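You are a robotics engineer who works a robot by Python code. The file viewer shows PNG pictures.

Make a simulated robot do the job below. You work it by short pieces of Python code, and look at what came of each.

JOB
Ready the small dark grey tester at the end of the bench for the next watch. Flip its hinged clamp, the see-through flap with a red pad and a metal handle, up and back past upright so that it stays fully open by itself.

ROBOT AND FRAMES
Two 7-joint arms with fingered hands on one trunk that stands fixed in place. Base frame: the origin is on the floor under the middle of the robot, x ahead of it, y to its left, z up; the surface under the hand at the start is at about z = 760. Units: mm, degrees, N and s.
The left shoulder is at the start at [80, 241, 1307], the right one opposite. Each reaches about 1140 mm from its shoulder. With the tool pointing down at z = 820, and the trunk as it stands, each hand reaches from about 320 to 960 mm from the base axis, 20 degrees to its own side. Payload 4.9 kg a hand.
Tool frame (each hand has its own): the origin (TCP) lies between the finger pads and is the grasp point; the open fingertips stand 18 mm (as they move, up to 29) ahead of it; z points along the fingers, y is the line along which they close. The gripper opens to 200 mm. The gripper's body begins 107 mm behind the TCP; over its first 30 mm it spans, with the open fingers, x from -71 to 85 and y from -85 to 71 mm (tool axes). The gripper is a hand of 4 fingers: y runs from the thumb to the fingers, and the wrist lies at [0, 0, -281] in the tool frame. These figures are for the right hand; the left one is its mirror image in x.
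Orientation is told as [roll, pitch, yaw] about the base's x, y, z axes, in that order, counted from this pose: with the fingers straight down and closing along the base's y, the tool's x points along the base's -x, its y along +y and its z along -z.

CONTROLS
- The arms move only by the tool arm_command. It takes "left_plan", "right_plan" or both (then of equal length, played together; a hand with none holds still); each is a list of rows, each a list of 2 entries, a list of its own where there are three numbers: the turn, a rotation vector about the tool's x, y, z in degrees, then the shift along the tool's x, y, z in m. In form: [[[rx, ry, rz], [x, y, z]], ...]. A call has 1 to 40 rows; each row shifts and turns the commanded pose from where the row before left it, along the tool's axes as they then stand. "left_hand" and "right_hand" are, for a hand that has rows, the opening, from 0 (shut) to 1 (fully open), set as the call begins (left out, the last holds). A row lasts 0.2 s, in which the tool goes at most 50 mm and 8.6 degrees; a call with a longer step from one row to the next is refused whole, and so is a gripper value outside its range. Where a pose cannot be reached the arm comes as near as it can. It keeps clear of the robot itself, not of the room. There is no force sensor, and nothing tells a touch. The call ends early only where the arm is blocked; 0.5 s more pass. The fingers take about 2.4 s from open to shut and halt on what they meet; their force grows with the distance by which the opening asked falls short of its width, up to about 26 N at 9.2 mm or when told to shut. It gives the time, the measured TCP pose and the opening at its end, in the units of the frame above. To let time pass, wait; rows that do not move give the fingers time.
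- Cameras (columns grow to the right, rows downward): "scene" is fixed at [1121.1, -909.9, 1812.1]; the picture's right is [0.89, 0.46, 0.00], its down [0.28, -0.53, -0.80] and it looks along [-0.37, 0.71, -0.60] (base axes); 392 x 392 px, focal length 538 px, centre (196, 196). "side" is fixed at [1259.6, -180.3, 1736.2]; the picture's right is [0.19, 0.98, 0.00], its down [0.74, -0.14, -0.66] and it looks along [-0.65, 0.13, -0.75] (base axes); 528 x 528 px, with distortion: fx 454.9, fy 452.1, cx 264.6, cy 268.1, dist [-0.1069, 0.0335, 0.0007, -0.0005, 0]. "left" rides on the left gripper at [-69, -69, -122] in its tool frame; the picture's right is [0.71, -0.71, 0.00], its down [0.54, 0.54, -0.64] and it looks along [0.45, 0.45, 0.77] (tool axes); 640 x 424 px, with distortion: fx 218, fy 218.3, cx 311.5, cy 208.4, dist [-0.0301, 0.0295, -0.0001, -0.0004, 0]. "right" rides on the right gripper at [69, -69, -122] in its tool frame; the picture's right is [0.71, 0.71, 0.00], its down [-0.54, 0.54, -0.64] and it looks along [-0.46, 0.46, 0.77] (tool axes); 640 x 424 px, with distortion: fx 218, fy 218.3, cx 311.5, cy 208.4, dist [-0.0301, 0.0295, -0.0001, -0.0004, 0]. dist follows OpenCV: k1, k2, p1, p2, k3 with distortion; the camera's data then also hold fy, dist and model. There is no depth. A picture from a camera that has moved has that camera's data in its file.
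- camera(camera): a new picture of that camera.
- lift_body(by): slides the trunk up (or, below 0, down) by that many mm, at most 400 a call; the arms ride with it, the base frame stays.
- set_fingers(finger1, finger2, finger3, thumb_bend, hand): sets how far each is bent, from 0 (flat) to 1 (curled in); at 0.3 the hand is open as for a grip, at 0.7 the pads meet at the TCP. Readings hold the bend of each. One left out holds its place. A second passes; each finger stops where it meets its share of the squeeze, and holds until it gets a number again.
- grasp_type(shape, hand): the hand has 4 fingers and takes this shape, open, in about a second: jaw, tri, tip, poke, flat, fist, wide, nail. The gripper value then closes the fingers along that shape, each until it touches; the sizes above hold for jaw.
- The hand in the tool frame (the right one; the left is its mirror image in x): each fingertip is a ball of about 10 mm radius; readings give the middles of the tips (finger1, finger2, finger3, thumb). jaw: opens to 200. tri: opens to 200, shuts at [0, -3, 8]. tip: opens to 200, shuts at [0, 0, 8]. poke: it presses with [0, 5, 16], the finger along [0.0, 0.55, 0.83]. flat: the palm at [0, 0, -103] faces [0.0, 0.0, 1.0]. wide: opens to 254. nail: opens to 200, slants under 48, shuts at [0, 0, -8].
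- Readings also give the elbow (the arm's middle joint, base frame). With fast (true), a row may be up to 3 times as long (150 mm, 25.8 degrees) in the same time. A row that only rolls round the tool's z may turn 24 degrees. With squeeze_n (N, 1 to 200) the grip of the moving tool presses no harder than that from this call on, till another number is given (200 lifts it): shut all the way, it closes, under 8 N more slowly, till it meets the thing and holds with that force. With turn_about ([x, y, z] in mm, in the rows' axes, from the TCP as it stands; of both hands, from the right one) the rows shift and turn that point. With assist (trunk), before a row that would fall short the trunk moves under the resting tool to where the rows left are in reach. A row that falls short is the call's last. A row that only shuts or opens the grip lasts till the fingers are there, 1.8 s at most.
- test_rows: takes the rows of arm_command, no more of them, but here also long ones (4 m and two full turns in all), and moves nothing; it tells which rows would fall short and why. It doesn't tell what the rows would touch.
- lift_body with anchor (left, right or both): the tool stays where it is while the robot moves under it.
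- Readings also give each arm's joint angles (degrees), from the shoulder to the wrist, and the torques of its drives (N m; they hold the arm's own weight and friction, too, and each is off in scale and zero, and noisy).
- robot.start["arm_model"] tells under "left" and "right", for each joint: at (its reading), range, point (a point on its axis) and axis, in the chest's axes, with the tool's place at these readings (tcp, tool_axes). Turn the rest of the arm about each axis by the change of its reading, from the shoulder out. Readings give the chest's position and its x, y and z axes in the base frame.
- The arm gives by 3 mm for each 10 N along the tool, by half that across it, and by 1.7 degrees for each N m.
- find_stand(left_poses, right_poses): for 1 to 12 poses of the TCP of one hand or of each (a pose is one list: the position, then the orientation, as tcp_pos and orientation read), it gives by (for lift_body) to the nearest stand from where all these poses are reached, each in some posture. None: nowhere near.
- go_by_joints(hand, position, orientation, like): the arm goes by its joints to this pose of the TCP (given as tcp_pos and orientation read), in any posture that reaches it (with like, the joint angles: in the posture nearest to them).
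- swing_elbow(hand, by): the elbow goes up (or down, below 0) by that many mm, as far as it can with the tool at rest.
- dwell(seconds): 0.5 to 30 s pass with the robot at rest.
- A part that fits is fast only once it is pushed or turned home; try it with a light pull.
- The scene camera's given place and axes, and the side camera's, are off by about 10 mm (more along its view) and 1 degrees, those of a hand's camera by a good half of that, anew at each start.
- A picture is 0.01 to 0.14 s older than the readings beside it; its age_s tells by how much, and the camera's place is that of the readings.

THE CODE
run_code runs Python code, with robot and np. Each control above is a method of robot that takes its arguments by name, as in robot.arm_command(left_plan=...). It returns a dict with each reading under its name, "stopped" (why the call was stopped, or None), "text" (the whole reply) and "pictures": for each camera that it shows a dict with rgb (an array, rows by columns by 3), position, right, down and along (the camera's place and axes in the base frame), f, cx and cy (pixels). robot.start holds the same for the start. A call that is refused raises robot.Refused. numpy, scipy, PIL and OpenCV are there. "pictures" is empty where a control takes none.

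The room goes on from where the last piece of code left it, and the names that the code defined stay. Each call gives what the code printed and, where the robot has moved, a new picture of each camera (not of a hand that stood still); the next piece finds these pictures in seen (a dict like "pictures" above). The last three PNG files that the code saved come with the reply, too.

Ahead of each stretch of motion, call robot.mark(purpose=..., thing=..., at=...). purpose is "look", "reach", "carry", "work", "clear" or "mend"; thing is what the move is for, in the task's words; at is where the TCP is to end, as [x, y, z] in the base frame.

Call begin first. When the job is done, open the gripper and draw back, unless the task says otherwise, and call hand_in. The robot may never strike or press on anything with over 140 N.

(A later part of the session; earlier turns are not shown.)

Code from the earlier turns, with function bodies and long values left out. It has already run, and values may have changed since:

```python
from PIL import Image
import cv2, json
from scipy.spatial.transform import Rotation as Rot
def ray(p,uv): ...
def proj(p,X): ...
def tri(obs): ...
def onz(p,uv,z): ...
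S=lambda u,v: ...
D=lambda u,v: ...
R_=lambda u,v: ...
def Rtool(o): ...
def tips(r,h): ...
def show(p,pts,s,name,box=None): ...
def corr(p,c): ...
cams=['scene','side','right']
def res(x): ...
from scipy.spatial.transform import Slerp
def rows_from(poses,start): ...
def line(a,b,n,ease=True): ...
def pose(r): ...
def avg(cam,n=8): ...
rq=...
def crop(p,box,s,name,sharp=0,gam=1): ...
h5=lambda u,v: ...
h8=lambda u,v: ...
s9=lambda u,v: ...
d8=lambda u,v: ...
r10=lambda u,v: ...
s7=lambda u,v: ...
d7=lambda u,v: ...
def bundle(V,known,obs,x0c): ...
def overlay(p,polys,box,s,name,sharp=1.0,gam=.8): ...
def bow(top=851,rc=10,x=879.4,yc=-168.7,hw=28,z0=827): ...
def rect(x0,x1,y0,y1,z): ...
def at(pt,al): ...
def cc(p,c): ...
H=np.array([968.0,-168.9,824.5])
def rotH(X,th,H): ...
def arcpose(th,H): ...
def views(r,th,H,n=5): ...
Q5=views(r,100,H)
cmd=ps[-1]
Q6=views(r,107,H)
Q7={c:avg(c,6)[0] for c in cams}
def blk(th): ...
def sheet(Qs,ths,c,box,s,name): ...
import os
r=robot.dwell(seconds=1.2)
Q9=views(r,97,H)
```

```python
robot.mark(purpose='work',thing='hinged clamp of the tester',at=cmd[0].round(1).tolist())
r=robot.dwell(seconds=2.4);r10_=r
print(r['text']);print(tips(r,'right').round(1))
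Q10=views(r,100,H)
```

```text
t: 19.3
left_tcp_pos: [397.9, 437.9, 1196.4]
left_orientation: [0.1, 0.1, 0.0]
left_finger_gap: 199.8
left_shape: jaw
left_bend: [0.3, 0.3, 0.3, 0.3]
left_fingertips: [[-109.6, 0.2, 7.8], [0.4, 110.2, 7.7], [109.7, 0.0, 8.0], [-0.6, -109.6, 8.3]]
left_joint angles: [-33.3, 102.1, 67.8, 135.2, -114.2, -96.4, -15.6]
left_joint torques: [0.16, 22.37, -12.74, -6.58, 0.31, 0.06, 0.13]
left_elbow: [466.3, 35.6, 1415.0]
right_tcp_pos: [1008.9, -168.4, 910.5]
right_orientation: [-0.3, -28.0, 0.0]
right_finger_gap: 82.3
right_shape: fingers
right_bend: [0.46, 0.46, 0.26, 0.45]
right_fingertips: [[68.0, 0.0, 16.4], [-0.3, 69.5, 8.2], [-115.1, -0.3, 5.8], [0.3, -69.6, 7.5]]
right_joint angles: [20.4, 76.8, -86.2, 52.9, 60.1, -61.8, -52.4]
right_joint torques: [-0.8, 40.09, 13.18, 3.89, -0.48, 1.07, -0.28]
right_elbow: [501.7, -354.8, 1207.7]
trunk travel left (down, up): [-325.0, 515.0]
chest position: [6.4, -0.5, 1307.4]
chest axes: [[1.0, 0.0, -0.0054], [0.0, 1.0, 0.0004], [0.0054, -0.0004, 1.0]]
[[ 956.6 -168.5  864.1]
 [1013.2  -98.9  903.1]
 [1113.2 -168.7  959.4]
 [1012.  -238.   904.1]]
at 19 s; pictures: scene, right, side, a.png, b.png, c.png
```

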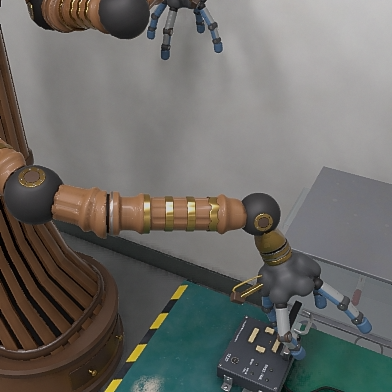

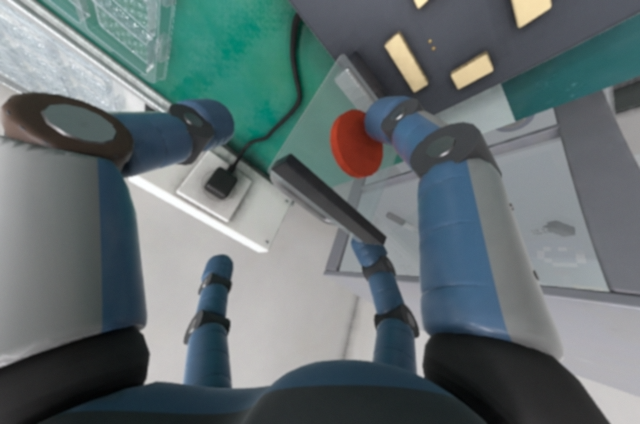

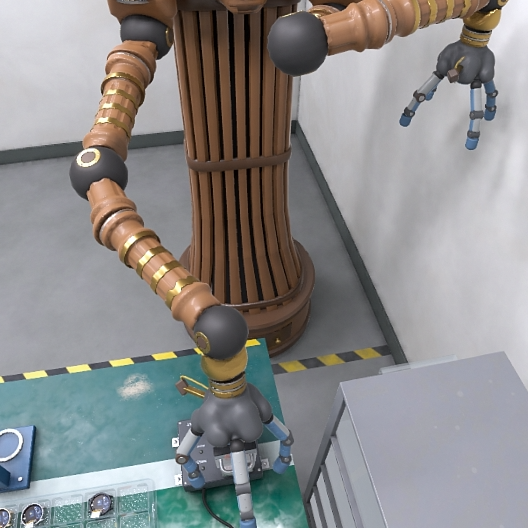

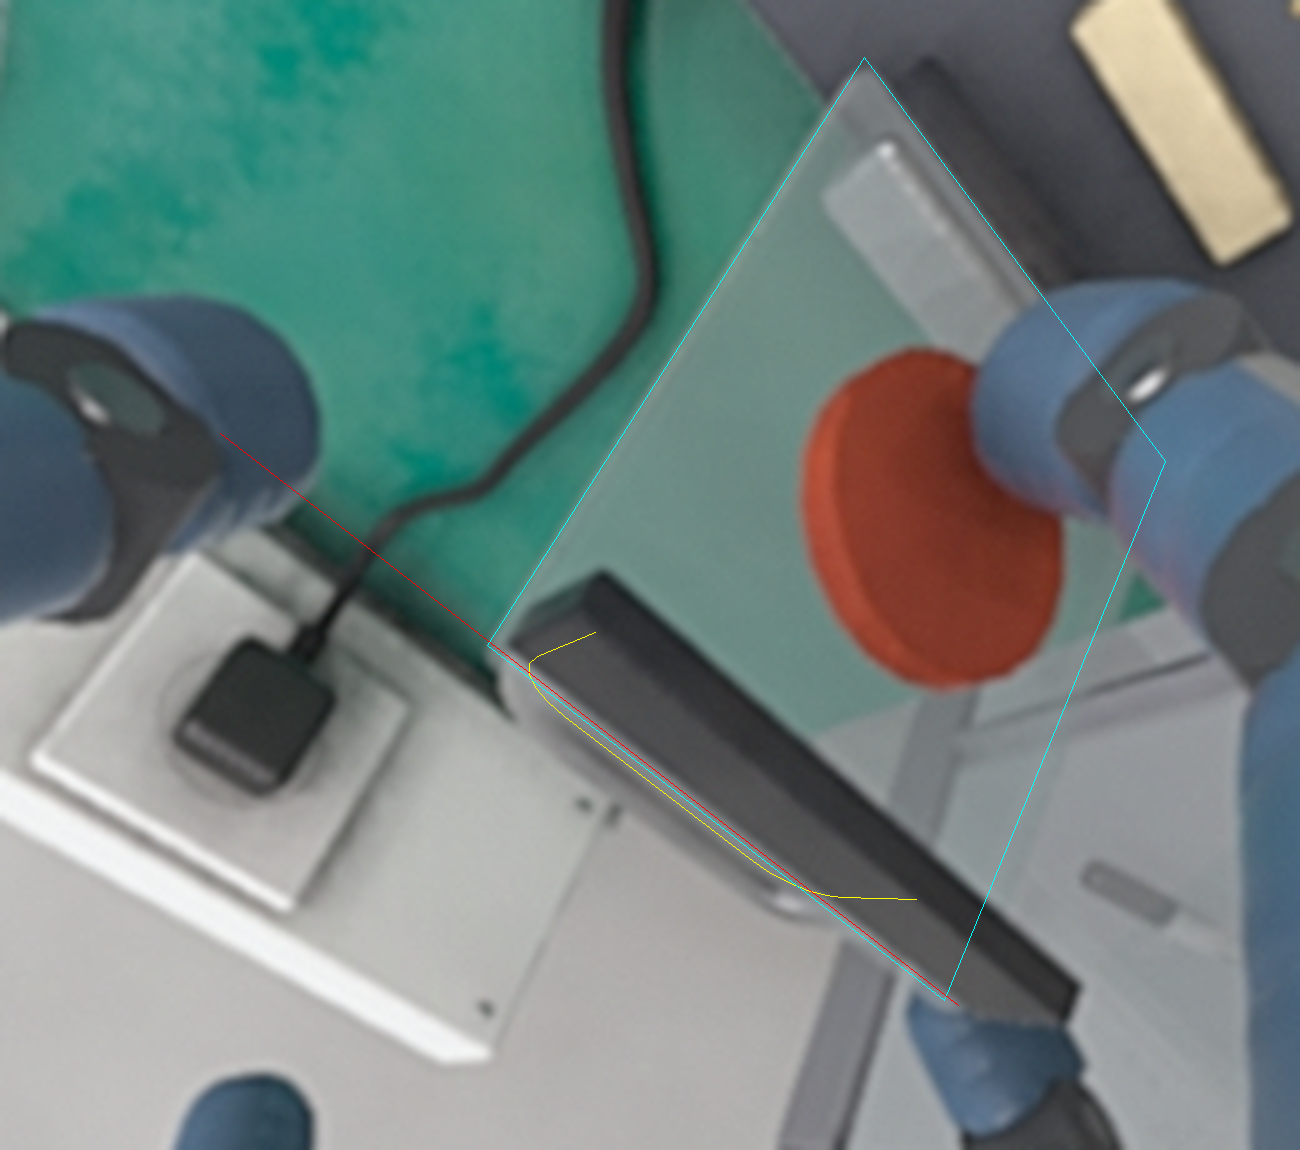

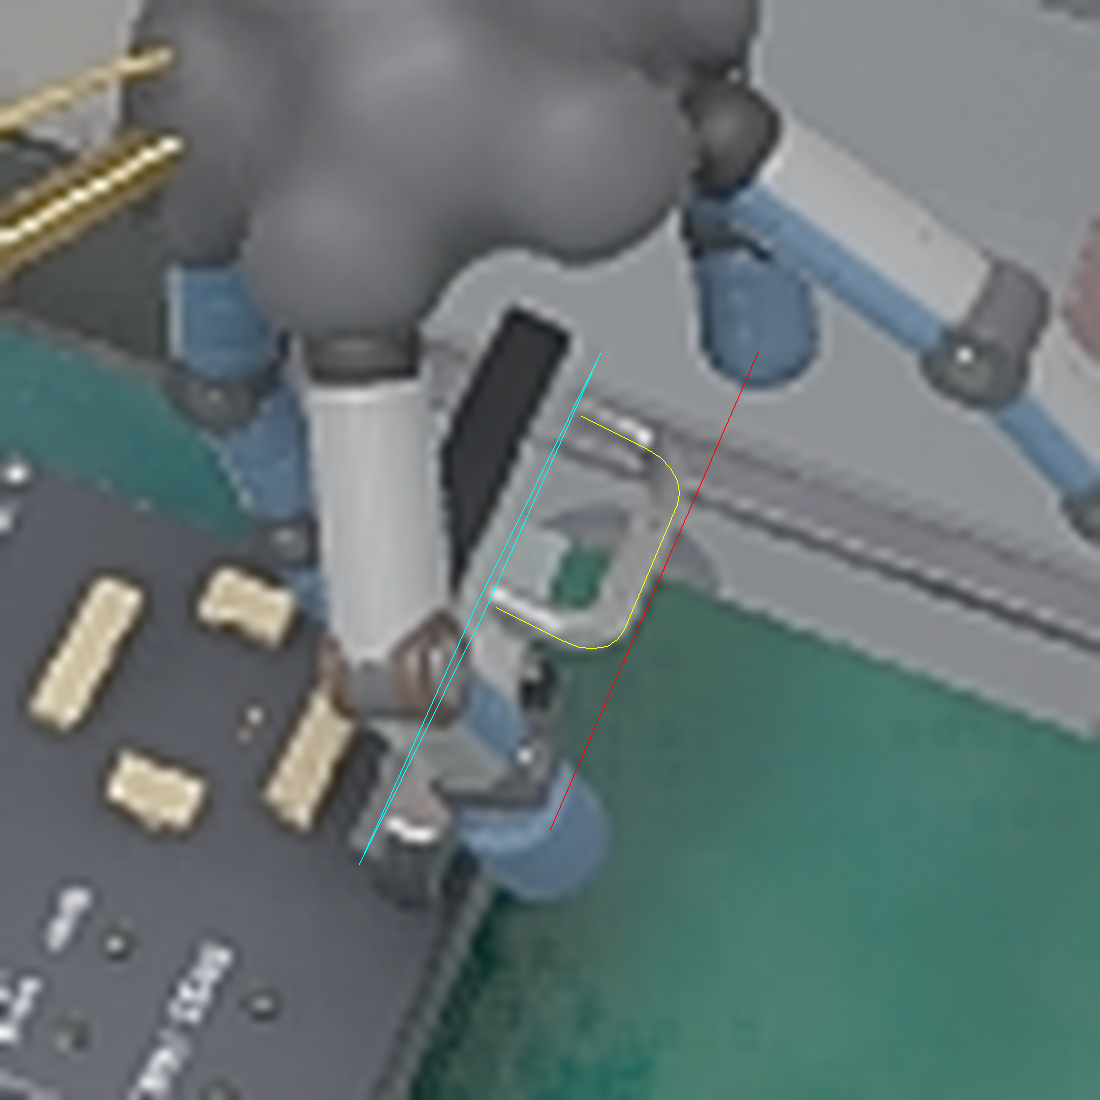

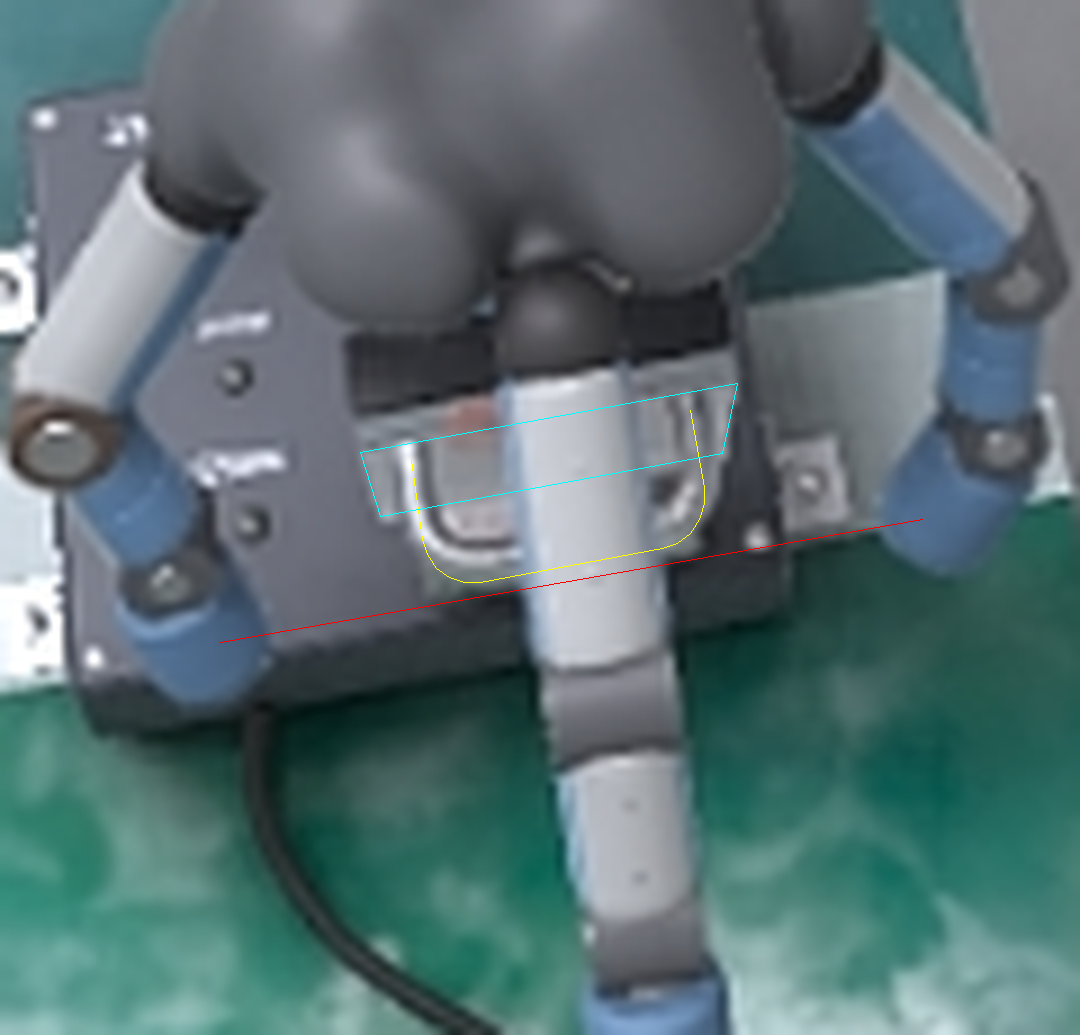

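```python
def patch(Qq,c,b): return cv2.cvtColor(Qq[c]['rgb'],cv2.COLOR_RGB2GRAY)[b[1]:b[3],b[0]:b[2]].astype(np.float32)
for n,Qq in (('pinch',Q5),('slipped',Q9),('pressed',Q10)):
    print(n,patch(Qq,'scene',(292,304,303,305)).round().astype(int))
p0=cmd[0];p1=p0-110*cmd[1][:,2];p2=np.array([850,-215,1060.])
sl=Slerp([0,1],Rot.from_matrix([cmd[1],Rtool([0,-12,0])]))
ps=[]
for i in range(1,13):
    s=0.5-0.5*np.cos(np.pi*i/12)
    ps.append(((1-s)**2*p0+2*s*(1-s)*p1+s*s*p2,sl(s*s).as_matrix()))
robot.mark(purpose='clear',thing='hinged clamp of the tester',at=p2.tolist())
r=robot.arm_command(right_plan=rows_from(ps,cmd),right_hand=1.0);cmd=ps[-1];r11=r
print(r['text'])
Q11={c:avg(c,5)[0] for c in cams}
print('free',patch(Q11,'scene',(292,304,303,305)).round().astype(int))
polys=[(rotH(bow(852),97.5,H),'yellow'),(rotH(rect(869.7,967,-206.2,-131.2,825),97.5,H),'cyan')]
overlay(cc(Q11['scene'],'scene'),polys,(215,282,325,392),9,'a.png',0,.7)
overlay(cc(Q11['side'],'side'),polys,(165,395,285,510),8,'b.png',0,1)
```

```text
pinch [[112 103  23  24  27  26  26  25  16  49 127]]
slipped [[ 32  32  32  33  30  26 116 125 113 114 116]]
pressed [[109 107  24  24  28  28  28  27  21  23 133]]
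t: 22.1
left_tcp_pos: [396.9, 436.3, 1196.5]
left_orientation: [0.1, 0.1, 0.0]
left_finger_gap: 199.8
left_shape: jaw
left_bend: [0.3, 0.3, 0.3, 0.3]
left_fingertips: [[-109.6, 0.2, 7.8], [0.4, 110.2, 7.7], [109.7, 0.0, 8.0], [-0.6, -109.6, 8.3]]
left_joint angles: [-33.3, 102.0, 68.0, 135.2, -114.0, -96.3, -15.6]
left_joint torques: [0.5, 21.55, -12.6, -6.43, 0.28, 0.1, 0.05]
left_elbow: [466.1, 35.7, 1417.6]
right_tcp_pos: [849.2, -214.8, 1060.1]
right_orientation: [0.0, -12.2, -0.2]
right_finger_gap: 199.8
right_shape: tip
right_bend: [0.0, 0.3, 0.0, 0.3]
right_fingertips: [[143.1, 0.4, -10.6], [0.2, 110.3, 8.0], [-145.7, 0.3, -14.3], [-0.3, -109.8, 8.3]]
right_joint angles: [36.4, 86.3, -81.4, 81.8, 76.2, -89.1, -45.6]
right_joint torques: [-0.85, 34.58, 18.13, 4.06, 0.38, 0.28, 0.05]
right_elbow: [463.1, -473.9, 1287.1]
right joints allow a turn about the tool's z of: [230.0, -120.0]
trunk travel left (down, up): [-325.0, 515.0]
chest position: [6.7, -0.6, 1307.2]
chest axes: [[1.0, 0.0, -0.0051], [0.0, 1.0, 0.0008], [0.0051, -0.0008, 1.0]]
free [[110 106  40  44  48  47  48  47  43  33 129]]
at 22 s; pictures: scene, right, side, a.png, b.png
```

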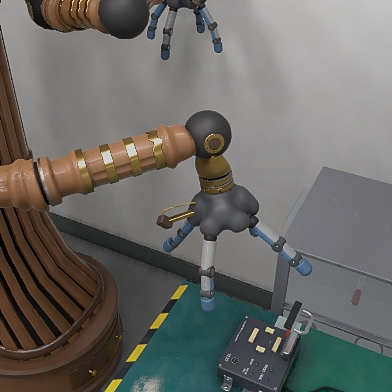

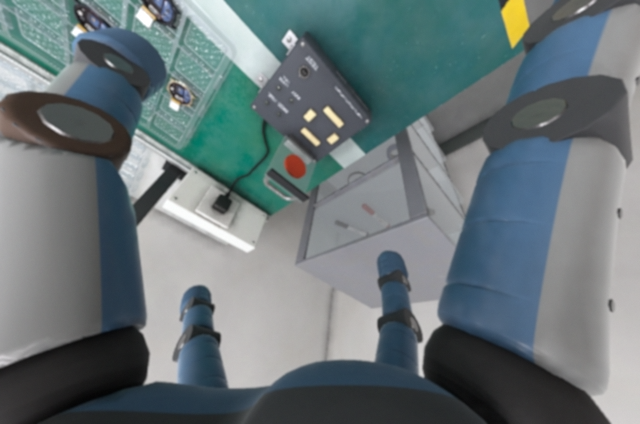

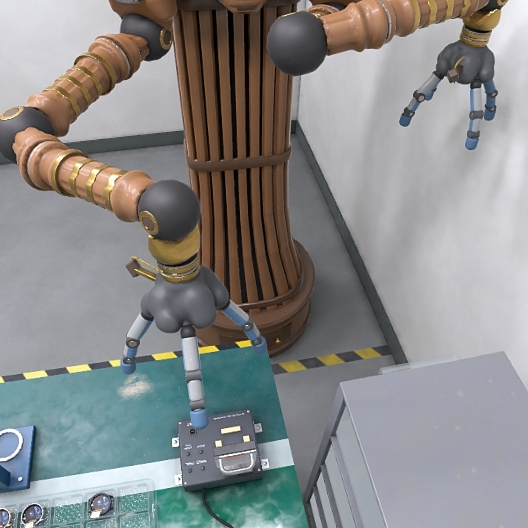

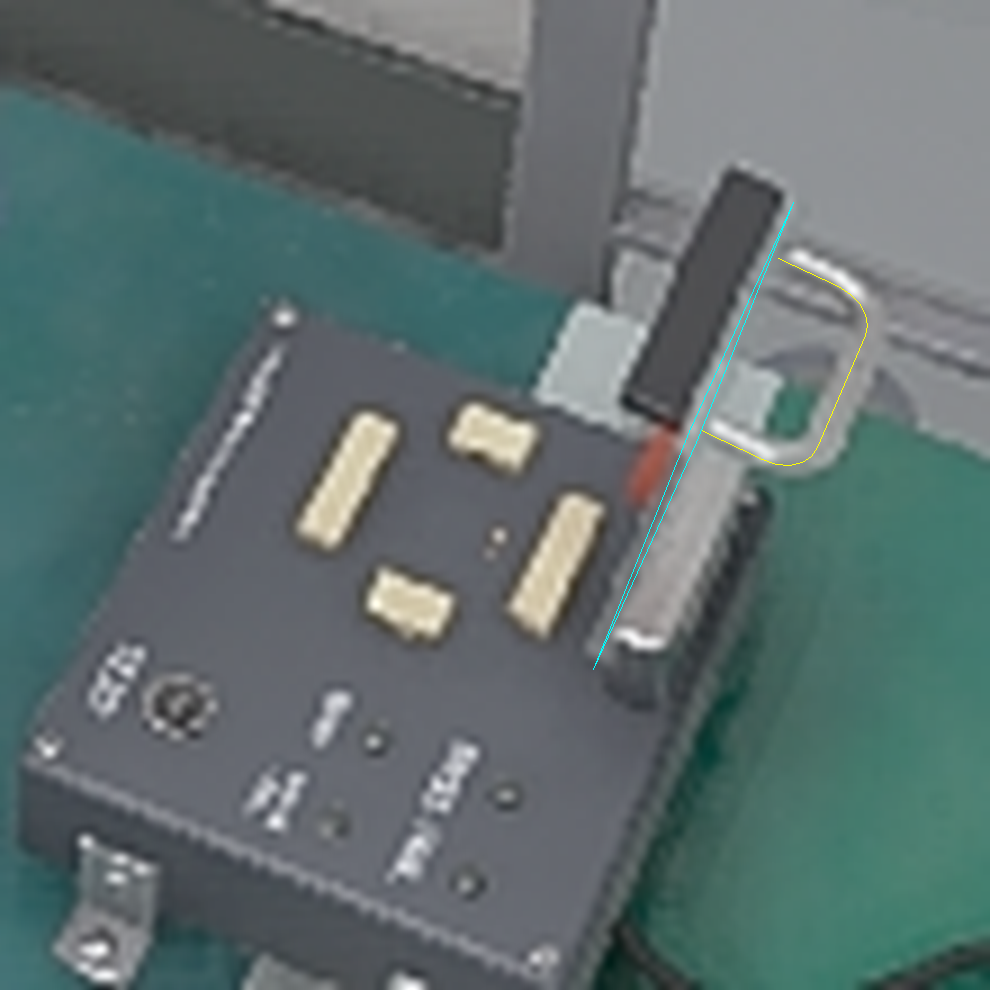

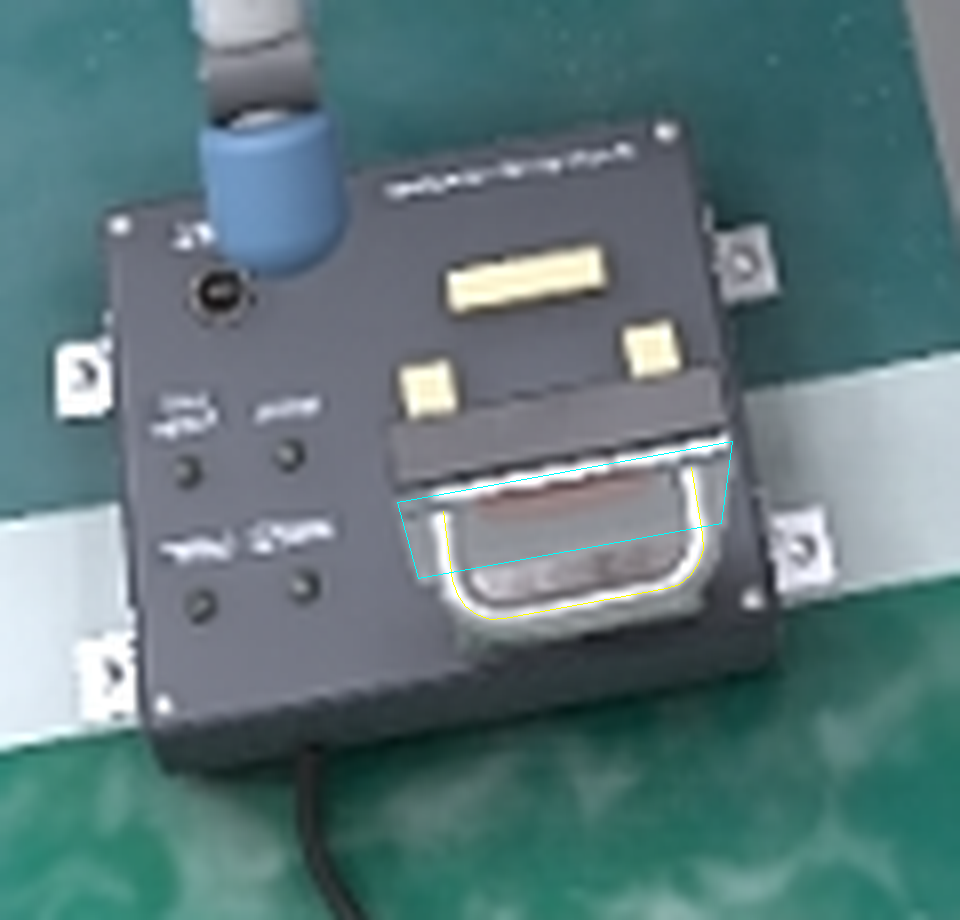

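Request:
hand_in()

```text
Handed in.
```

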